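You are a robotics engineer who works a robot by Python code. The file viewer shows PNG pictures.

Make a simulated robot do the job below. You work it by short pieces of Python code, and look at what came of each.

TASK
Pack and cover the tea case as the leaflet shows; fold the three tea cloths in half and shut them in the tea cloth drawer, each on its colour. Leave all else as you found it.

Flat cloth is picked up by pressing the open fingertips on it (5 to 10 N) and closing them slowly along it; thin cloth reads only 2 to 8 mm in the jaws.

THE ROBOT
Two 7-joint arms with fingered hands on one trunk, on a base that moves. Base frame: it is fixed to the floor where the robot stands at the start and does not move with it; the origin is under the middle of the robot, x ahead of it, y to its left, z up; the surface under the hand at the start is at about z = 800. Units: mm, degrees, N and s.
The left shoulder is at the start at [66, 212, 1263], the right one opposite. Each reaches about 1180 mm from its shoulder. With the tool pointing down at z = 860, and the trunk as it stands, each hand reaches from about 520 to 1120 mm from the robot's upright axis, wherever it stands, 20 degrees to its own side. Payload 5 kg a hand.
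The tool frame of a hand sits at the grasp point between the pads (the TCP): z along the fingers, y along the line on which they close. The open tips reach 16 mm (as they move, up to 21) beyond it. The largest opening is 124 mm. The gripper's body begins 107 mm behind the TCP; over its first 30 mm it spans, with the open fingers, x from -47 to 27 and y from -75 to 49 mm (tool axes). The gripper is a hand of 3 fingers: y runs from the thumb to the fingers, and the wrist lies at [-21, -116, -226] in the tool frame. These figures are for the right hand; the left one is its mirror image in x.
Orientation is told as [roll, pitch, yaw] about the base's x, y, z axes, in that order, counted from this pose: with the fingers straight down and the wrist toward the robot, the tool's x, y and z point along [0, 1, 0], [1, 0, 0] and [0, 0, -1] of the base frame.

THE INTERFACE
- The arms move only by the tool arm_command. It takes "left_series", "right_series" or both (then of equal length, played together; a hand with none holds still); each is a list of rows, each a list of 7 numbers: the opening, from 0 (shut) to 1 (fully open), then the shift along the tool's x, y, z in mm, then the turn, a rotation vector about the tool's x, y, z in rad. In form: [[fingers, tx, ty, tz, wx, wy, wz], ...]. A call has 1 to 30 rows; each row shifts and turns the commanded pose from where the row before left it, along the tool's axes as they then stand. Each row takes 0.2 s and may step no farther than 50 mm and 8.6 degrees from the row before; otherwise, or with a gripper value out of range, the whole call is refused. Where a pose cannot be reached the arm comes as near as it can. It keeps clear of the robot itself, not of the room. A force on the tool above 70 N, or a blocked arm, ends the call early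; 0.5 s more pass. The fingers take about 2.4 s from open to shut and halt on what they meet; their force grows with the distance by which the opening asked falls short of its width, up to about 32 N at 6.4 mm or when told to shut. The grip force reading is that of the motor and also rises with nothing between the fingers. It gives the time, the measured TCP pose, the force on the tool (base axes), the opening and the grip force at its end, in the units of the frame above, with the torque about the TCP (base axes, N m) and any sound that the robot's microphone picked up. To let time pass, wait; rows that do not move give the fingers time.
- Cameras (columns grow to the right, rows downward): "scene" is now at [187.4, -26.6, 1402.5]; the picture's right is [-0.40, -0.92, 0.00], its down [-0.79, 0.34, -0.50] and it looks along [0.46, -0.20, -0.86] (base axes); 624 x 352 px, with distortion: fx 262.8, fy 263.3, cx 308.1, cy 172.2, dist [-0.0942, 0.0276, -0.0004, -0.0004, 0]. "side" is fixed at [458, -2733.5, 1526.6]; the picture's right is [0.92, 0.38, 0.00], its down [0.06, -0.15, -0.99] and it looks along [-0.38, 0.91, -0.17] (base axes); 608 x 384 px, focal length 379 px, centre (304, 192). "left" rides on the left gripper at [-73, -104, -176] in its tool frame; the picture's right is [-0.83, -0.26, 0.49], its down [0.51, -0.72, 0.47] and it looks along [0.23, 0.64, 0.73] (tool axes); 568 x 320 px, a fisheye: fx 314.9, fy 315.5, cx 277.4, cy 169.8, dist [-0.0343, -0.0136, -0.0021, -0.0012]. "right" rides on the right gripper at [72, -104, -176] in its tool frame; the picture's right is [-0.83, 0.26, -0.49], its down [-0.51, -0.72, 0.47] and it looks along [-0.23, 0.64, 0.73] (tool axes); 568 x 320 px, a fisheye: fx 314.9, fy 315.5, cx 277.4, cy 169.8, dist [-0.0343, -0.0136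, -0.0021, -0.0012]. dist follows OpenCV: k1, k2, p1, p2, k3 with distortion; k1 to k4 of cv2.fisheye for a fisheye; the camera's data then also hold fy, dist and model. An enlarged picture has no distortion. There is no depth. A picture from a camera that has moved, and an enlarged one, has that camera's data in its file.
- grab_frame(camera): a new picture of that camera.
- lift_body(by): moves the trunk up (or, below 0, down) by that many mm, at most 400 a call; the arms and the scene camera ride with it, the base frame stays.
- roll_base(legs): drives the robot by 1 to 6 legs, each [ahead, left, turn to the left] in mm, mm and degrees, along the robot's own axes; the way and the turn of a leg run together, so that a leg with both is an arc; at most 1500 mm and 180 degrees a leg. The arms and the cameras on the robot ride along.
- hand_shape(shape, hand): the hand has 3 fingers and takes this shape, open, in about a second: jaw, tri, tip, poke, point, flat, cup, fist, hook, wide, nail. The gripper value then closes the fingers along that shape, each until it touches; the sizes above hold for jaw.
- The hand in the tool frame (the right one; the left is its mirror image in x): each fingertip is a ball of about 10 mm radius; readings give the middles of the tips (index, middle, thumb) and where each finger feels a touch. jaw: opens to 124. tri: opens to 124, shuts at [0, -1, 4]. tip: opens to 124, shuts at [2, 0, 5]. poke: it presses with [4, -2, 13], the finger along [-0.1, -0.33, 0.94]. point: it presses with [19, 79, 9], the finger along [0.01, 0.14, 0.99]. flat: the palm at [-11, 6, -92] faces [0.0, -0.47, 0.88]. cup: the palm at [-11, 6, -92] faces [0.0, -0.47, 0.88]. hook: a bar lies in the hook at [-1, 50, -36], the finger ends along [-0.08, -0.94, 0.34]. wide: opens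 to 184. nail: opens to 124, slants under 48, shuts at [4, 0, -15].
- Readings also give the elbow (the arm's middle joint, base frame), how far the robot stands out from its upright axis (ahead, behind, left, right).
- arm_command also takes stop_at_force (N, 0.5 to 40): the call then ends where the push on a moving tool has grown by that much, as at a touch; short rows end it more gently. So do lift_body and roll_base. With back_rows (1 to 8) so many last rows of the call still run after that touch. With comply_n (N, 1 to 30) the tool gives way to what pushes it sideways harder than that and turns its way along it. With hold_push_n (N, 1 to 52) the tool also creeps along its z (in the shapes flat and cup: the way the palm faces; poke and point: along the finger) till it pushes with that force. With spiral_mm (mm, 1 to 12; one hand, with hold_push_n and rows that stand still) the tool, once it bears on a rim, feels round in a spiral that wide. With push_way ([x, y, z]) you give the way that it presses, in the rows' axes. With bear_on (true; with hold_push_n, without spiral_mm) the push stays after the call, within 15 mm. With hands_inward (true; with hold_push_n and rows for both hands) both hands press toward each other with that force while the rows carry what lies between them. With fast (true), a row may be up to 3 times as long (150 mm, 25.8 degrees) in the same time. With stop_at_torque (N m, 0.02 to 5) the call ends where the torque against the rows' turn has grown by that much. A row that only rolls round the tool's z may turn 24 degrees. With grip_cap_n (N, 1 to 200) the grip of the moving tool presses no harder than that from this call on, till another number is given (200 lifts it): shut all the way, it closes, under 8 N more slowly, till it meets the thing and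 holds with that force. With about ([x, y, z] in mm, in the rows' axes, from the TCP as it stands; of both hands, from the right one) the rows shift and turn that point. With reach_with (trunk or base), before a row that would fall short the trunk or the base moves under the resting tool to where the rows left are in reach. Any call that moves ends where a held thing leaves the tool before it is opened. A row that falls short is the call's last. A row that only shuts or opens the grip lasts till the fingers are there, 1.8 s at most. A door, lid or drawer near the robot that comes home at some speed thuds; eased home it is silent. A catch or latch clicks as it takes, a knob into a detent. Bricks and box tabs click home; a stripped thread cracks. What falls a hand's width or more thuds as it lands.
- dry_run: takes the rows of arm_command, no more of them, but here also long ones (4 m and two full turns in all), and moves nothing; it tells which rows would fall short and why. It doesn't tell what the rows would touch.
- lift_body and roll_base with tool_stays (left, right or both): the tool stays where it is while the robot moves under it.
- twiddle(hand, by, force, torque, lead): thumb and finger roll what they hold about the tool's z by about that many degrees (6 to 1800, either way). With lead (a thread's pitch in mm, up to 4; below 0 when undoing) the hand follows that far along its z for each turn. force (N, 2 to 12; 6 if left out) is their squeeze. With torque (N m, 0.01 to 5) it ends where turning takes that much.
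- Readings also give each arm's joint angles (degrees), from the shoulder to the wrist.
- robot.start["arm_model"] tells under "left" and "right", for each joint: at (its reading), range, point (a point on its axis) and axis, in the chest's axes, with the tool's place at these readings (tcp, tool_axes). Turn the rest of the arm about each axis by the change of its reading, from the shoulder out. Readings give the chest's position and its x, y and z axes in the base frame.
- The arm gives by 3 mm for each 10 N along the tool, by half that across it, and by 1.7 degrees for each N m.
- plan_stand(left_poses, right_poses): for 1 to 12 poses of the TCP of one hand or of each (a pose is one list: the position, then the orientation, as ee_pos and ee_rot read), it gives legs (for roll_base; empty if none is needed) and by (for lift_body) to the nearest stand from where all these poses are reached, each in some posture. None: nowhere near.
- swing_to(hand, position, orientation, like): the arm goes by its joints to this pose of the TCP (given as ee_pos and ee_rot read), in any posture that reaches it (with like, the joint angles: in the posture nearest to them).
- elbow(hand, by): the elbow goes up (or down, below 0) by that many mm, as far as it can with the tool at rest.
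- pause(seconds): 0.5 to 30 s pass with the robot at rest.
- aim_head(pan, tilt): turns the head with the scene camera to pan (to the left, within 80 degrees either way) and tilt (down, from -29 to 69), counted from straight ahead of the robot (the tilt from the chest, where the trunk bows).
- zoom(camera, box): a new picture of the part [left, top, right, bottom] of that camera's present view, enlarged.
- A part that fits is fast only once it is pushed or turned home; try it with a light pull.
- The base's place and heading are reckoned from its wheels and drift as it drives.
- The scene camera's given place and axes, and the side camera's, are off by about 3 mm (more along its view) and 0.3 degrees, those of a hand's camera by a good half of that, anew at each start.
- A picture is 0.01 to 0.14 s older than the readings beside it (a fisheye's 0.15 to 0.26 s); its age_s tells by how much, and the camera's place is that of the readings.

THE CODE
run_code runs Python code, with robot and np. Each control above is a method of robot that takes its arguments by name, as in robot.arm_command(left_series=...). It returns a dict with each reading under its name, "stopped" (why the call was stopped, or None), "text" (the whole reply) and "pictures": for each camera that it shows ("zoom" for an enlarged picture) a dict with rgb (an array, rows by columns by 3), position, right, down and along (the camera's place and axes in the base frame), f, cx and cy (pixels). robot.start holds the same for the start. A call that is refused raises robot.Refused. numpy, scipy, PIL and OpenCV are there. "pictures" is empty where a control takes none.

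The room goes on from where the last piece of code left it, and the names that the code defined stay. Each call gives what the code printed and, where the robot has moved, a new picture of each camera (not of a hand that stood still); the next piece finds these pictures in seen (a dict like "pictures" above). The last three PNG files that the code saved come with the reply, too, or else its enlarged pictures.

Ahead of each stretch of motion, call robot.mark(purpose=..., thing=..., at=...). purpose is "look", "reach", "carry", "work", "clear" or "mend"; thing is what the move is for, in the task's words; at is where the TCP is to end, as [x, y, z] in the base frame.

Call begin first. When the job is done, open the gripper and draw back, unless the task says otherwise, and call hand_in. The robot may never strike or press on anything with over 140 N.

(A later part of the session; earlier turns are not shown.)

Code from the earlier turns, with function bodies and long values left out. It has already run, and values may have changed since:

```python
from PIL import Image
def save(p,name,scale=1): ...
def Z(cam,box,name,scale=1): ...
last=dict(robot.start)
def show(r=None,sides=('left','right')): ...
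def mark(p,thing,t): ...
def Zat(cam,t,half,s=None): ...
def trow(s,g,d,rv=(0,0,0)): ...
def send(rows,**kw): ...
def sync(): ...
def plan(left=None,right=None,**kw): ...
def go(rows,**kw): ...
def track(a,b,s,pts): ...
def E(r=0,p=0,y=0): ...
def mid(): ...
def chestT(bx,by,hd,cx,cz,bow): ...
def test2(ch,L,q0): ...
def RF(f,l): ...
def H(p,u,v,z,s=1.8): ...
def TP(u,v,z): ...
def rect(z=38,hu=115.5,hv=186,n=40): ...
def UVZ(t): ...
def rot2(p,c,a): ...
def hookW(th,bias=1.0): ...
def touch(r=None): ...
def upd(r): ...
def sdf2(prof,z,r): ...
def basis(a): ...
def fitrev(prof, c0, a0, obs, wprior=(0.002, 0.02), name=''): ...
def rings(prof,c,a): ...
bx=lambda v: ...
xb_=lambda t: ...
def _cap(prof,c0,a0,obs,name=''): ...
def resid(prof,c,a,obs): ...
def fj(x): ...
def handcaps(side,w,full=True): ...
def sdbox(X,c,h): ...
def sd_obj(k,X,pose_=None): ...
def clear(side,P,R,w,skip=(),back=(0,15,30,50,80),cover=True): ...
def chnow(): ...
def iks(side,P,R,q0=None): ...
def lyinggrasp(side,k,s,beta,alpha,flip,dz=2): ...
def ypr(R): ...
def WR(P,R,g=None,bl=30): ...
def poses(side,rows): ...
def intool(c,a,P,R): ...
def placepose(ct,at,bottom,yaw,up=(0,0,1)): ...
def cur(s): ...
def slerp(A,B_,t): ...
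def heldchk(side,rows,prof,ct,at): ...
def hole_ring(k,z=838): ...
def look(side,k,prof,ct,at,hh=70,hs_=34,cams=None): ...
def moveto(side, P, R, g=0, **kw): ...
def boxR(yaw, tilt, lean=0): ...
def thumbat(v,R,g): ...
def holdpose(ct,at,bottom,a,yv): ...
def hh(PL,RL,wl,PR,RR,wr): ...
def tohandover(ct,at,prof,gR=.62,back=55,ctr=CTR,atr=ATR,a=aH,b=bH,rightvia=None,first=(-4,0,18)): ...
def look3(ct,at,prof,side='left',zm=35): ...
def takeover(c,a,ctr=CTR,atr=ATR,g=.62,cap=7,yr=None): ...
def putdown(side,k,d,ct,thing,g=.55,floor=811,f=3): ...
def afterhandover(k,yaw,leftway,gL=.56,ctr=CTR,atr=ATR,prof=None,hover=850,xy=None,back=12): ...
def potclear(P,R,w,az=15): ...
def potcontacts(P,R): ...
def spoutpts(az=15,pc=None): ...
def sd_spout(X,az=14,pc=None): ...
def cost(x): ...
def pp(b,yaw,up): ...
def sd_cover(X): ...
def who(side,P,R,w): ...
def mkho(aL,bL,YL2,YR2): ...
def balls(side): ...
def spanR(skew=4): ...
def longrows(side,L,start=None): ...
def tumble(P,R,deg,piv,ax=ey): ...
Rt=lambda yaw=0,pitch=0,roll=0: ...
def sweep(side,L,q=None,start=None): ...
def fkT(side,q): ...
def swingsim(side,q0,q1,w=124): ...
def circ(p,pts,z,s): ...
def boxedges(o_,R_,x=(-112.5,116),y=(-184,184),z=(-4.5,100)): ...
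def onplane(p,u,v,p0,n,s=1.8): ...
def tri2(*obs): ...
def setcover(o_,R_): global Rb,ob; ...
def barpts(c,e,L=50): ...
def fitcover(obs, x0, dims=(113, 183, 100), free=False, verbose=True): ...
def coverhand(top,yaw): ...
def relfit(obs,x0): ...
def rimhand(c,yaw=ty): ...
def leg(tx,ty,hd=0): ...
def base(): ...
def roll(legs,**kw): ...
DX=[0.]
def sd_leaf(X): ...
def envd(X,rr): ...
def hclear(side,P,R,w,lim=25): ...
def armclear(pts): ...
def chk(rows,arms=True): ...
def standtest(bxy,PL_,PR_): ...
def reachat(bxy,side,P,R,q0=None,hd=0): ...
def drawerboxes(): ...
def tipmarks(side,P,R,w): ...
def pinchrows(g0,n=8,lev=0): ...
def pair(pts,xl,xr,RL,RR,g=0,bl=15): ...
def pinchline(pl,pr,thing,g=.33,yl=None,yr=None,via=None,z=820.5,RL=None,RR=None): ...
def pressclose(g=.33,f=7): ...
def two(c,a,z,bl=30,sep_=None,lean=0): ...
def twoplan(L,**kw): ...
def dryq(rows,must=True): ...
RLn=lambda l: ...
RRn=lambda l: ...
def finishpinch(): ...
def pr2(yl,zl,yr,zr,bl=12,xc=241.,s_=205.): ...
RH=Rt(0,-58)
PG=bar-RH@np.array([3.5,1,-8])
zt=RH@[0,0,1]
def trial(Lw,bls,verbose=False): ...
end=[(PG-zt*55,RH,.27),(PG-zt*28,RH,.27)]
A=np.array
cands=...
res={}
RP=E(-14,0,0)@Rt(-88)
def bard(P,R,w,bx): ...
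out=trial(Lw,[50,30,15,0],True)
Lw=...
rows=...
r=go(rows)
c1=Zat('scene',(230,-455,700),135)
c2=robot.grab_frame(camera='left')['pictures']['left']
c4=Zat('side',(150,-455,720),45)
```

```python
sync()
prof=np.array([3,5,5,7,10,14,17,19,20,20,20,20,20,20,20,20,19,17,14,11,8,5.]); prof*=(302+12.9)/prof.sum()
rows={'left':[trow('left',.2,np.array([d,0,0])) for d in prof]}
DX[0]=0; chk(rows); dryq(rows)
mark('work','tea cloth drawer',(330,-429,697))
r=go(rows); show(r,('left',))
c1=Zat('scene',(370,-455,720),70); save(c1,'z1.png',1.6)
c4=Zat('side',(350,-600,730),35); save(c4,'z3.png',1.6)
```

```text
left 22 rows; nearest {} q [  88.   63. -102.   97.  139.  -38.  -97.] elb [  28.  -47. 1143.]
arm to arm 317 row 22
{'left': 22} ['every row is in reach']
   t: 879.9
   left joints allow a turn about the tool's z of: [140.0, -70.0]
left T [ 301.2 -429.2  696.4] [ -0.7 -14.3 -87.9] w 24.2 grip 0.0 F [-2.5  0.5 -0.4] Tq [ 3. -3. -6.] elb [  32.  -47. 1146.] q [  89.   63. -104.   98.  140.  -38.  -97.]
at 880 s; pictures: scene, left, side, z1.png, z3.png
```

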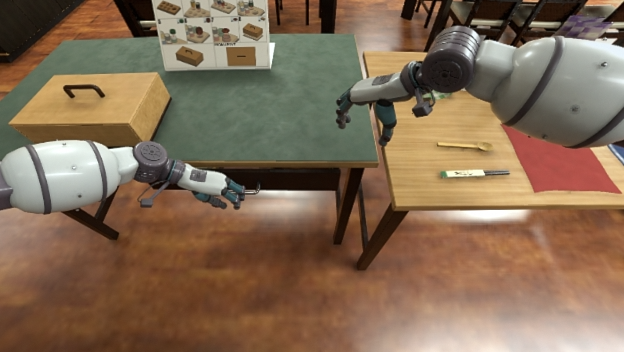

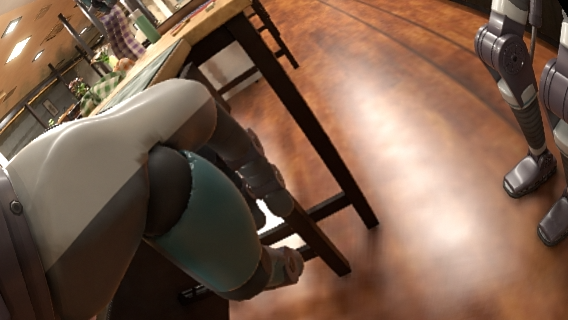

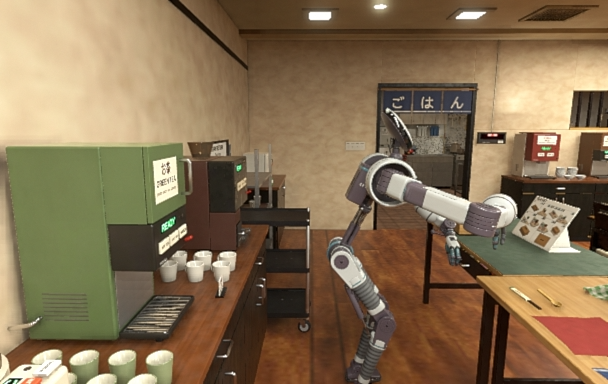

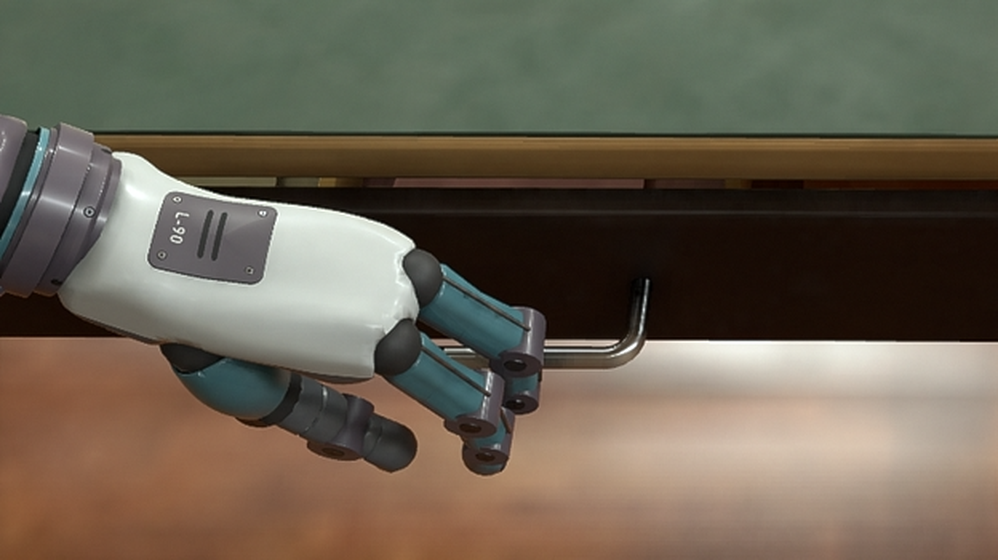

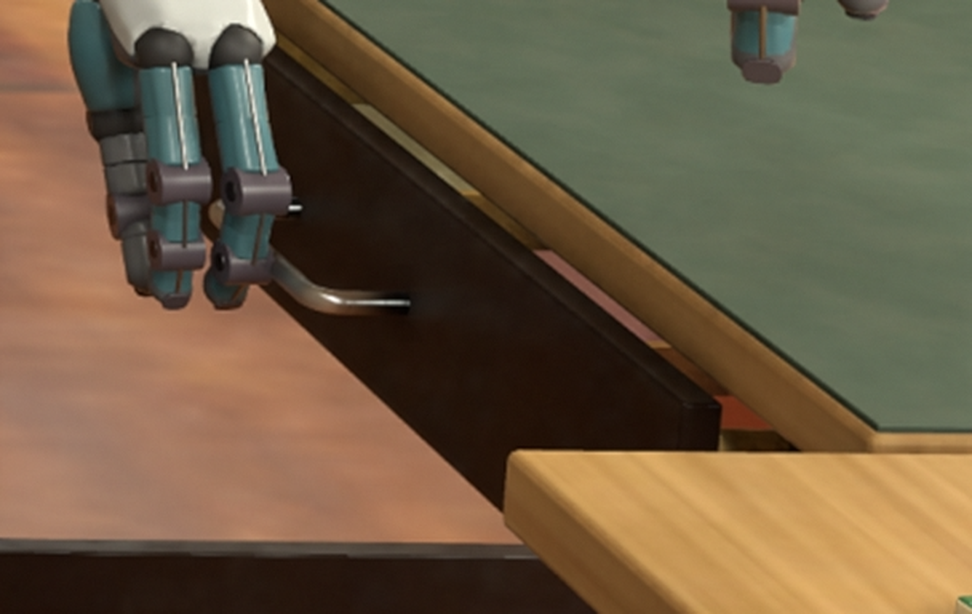

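```python
print('bar',H(c1,575,356,712,1.6).round(1))
sync()
rows={'left':[trow('left',.2,np.array([d,0,0])) for d in [4,5,5,4,4,3,3,2,2,2,2,2,2]]}
dryq(rows)
r=send(rows,stop_at_force=7); show(r,('left',)); print([l for l in r['text'].split('\n') if 'touch' in l])
c1=Zat('scene',(370,-455,720),70); save(c1,'z1.png',1.6)
c4=Zat('side',(350,-600,730),35); save(c4,'z3.png',1.6)
```

```text
bar [ 334.8 -487.8  712. ]
{'left': 13} ['every row is in reach']
STOPPED stopped in row 12 (left hand): the force on the tool changed by as much as was asked; the commanded pose now lies on the row's line, as far along as the tool got
   t: 882.8
   left joints allow a turn about the tool's z of: [130.0, -70.0]
   heard: thud
   stopped in row 12 (left hand): the force on the tool changed by as much as was asked; the commanded pose now lies on the row's line, as far along as the tool got
left T [ 331.6 -430.4  696.6] [ -0.5 -14.2 -88.2] w 23.9 grip 0.0 F [-6.5  1.2  0.3] Tq [ -2. -13. -20.] elb [  47.  -60. 1135.] q [  89.   60. -101.   93.  140.  -40.  -97.]
['left_touch: [-, [25.8, 38.9, -6.7], -]']
at 883 s; pictures: scene, left, side, z1.png, z3.png
```

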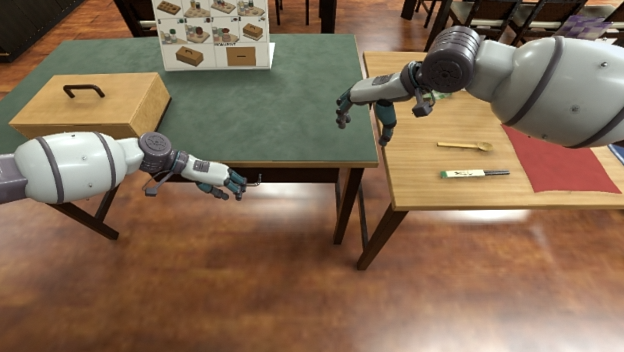

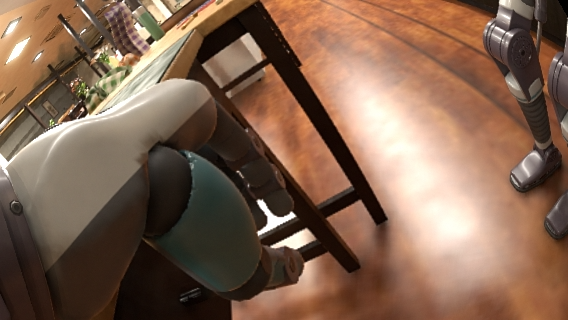

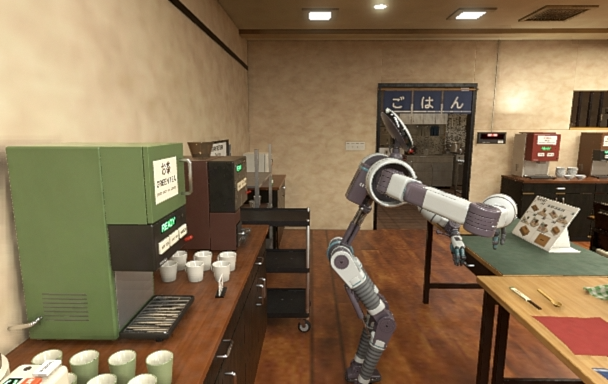

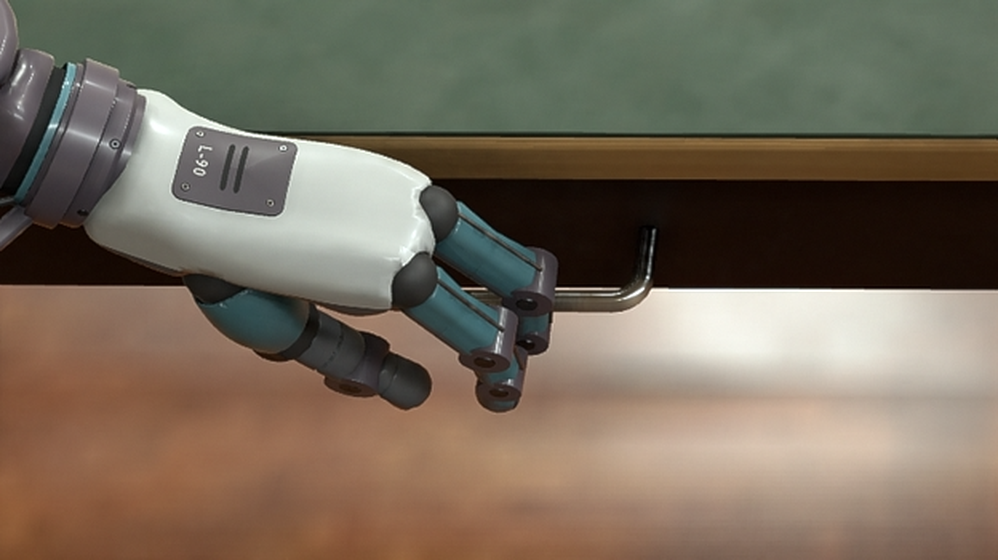

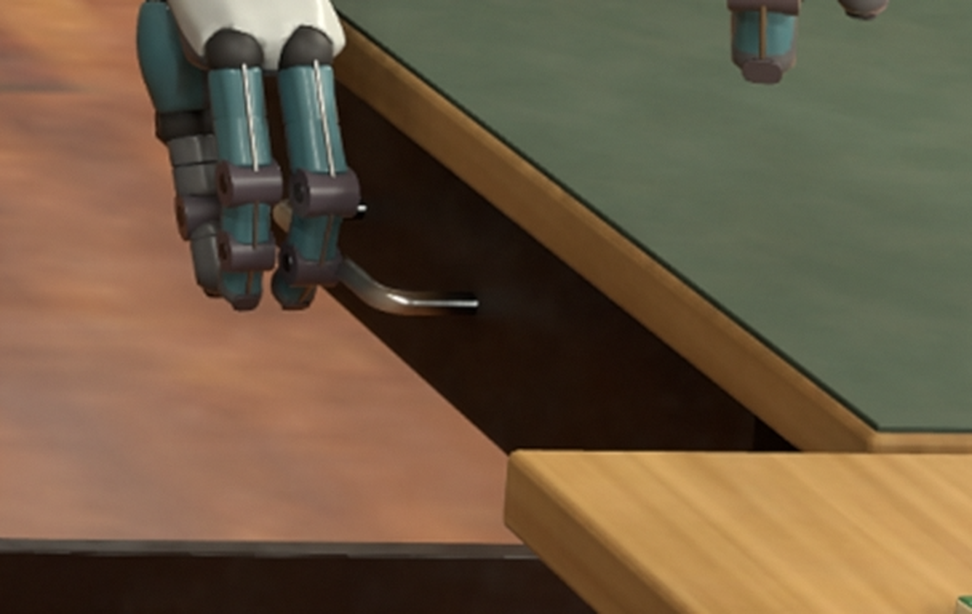

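```python
print('bar',H(c1,585,299,712,1.6).round(1))
sync()
rows=plan(left=[WR((285,-425,705),RP,.3,25),WR((225,-360,775),E(-10,0,0)@Rt(-80),.6,40),WR((205,-300,830),E(-6,0,0)@Rt(-72),.8)],v=30,acc=8)
chk(rows); dryq(rows)
mark('clear','tea cloth drawer',(205,-300,830))
r=go(rows); show(r)
ps=robot.grab_frame(camera='scene')['pictures']['scene']; save(ps,'s.png',1.8)
c1=Zat('scene',(380,-500,720),70); save(c1,'z1.png',1.6)
c4=Zat('side',(520,-300,820),70); save(c4,'z3.png',1.6)
```

```text
bar [ 363.8 -488.4  712. ]
left 12 rows; nearest {} q [ 100.   90. -104.  119.  120.  -39.  -69.] elb [-160.   23. 1243.]
arm to arm 310 row 1
{'left': 12} ['every row is in reach']
   t: 885.8
   left joints allow a turn about the tool's z of: [160.0, -30.0]
left T [ 206.2 -301.2  831.2] [ -1.7  -5.7 -71.6] w 86.5 grip 0.1 F [-1.3  0.2  0.3] Tq [-1. -0.  2.] elb [-163.   22. 1245.] q [  98.   90. -102.  119.  120.  -39.  -68.]
right T [ 379.4 -800.   936. ] [-0.5  0.3 55.2] w 85.6 grip 0.1 F [0.5 0.3 0. ] Tq [ 4. -2. -1.] elb [   79. -1269.  1180.] q [ 97.  59. -81. 119.  75. -52.   6.]
at 886 s; pictures: scene, left, side, s.png, z1.png, z3.png
```

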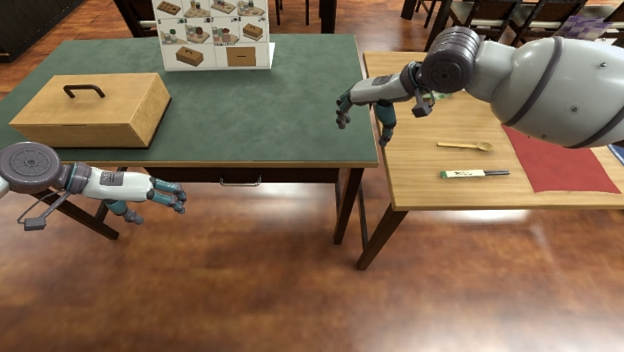

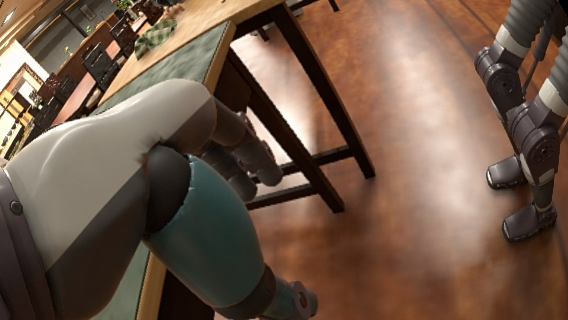

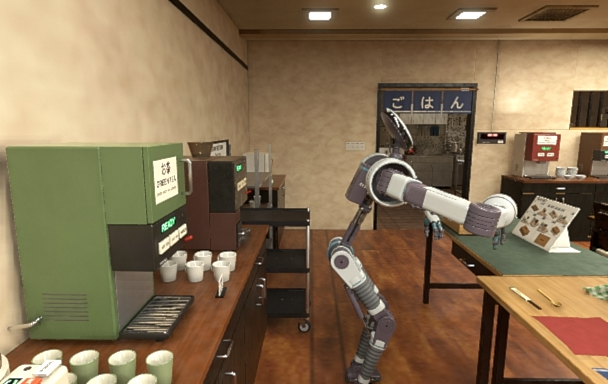

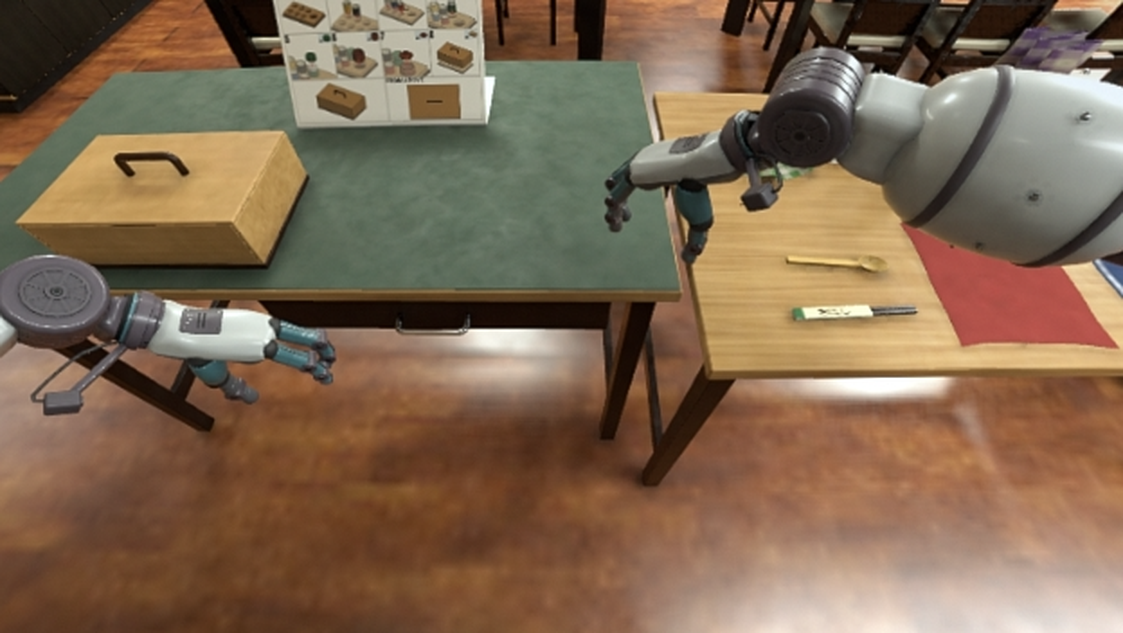

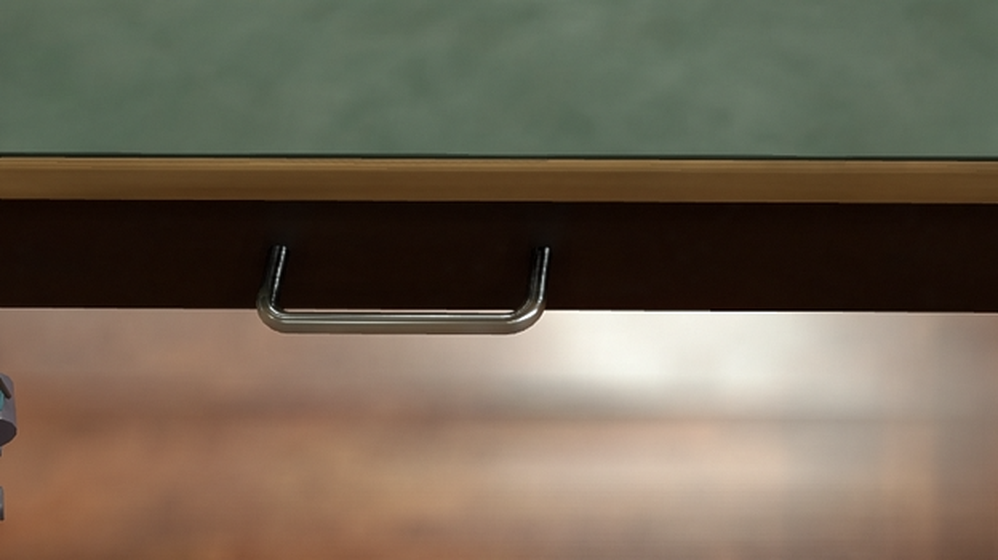

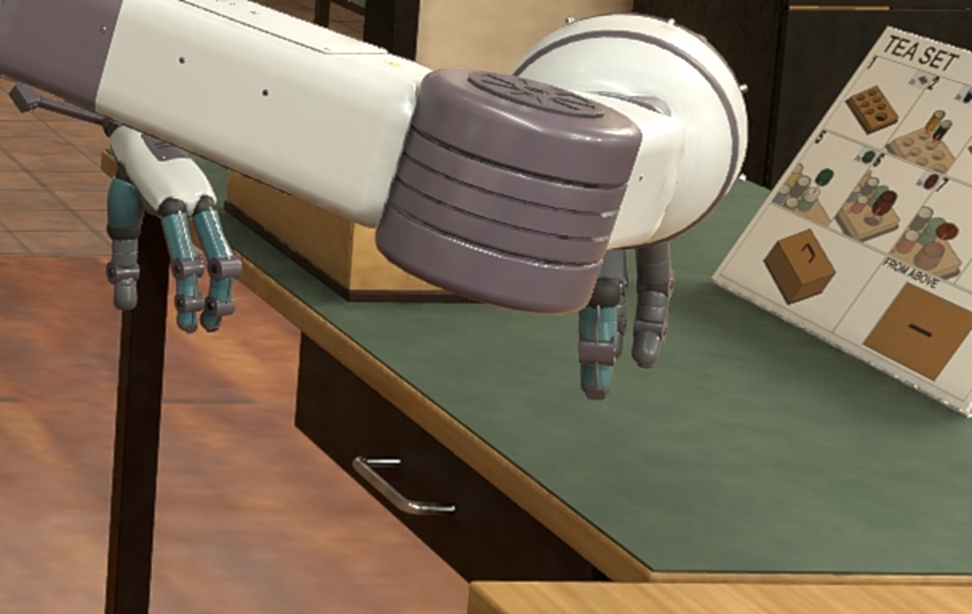

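```python
print('bar',H(c1,400,322,712,1.6).round(1))
s0=robot.start['pictures']['side']; s1=robot.grab_frame(camera='side')['pictures']['side']
a=np.asarray(s0['rgb']).astype(np.uint8)[150:384,380:608]; b=np.asarray(s1['rgb']).astype(np.uint8)[150:384,380:608]
Image.fromarray(np.hstack([a,b])).resize((456*3,234*3),Image.LANCZOS).save('cmp.png')
save(robot.start['pictures']['scene'],'a1.png',1.8)
k=Z('scene',[0,55,190,162],'z1.png',1.6)
```

```text
bar [ 363.4 -454.1  712. ]
at 886 s; pictures: cmp.png, a1.png, z1.png
```

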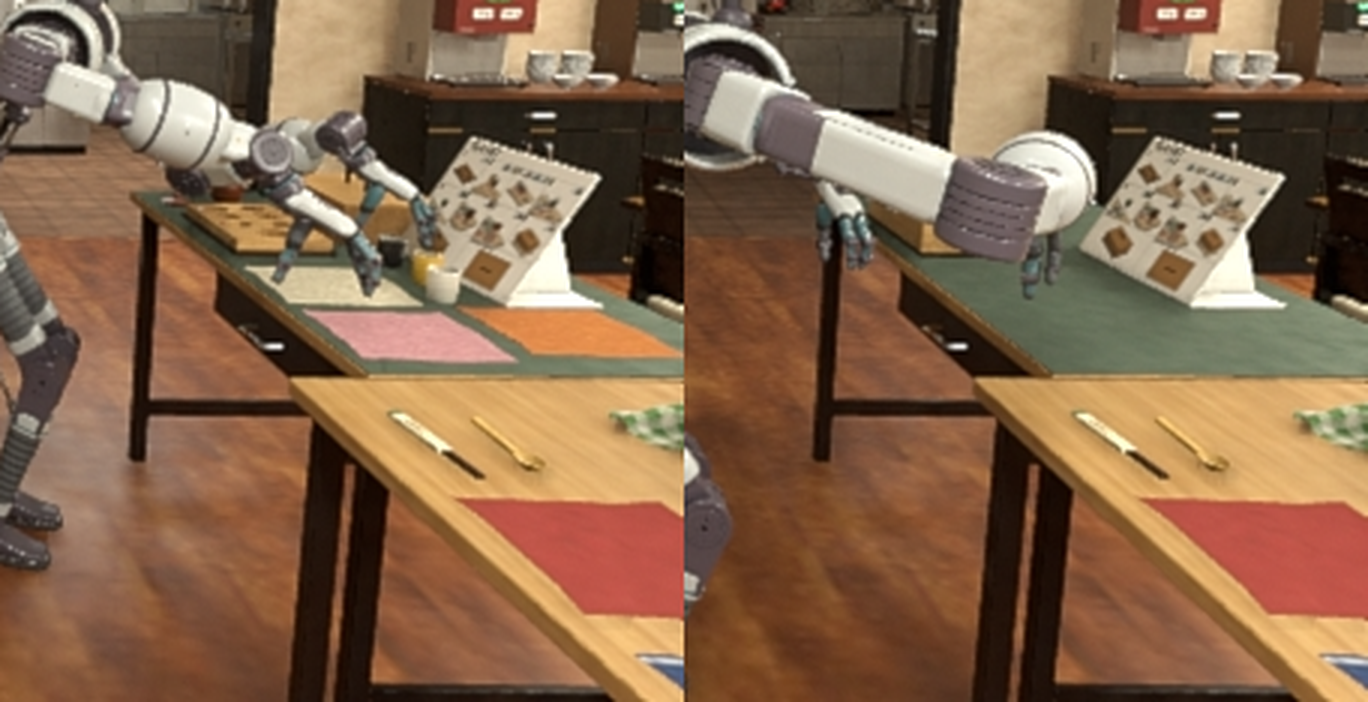

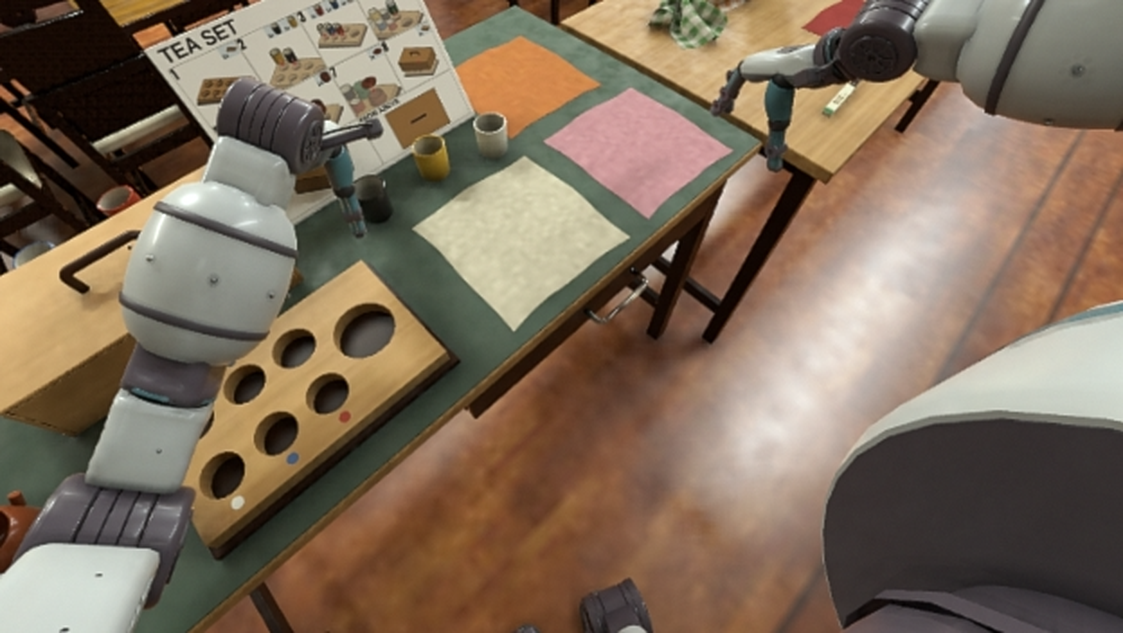

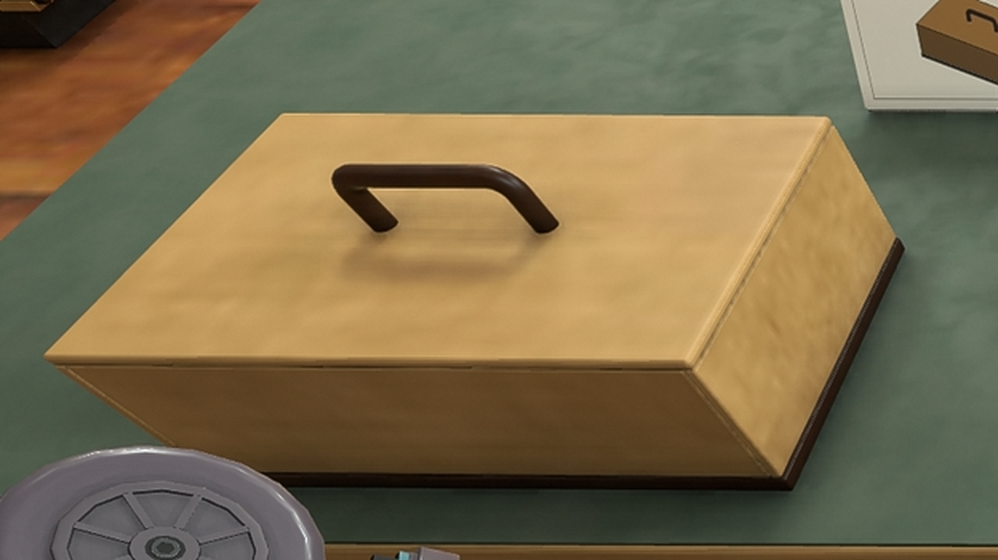

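Request:
hand_in()

```text
Handed in.
```

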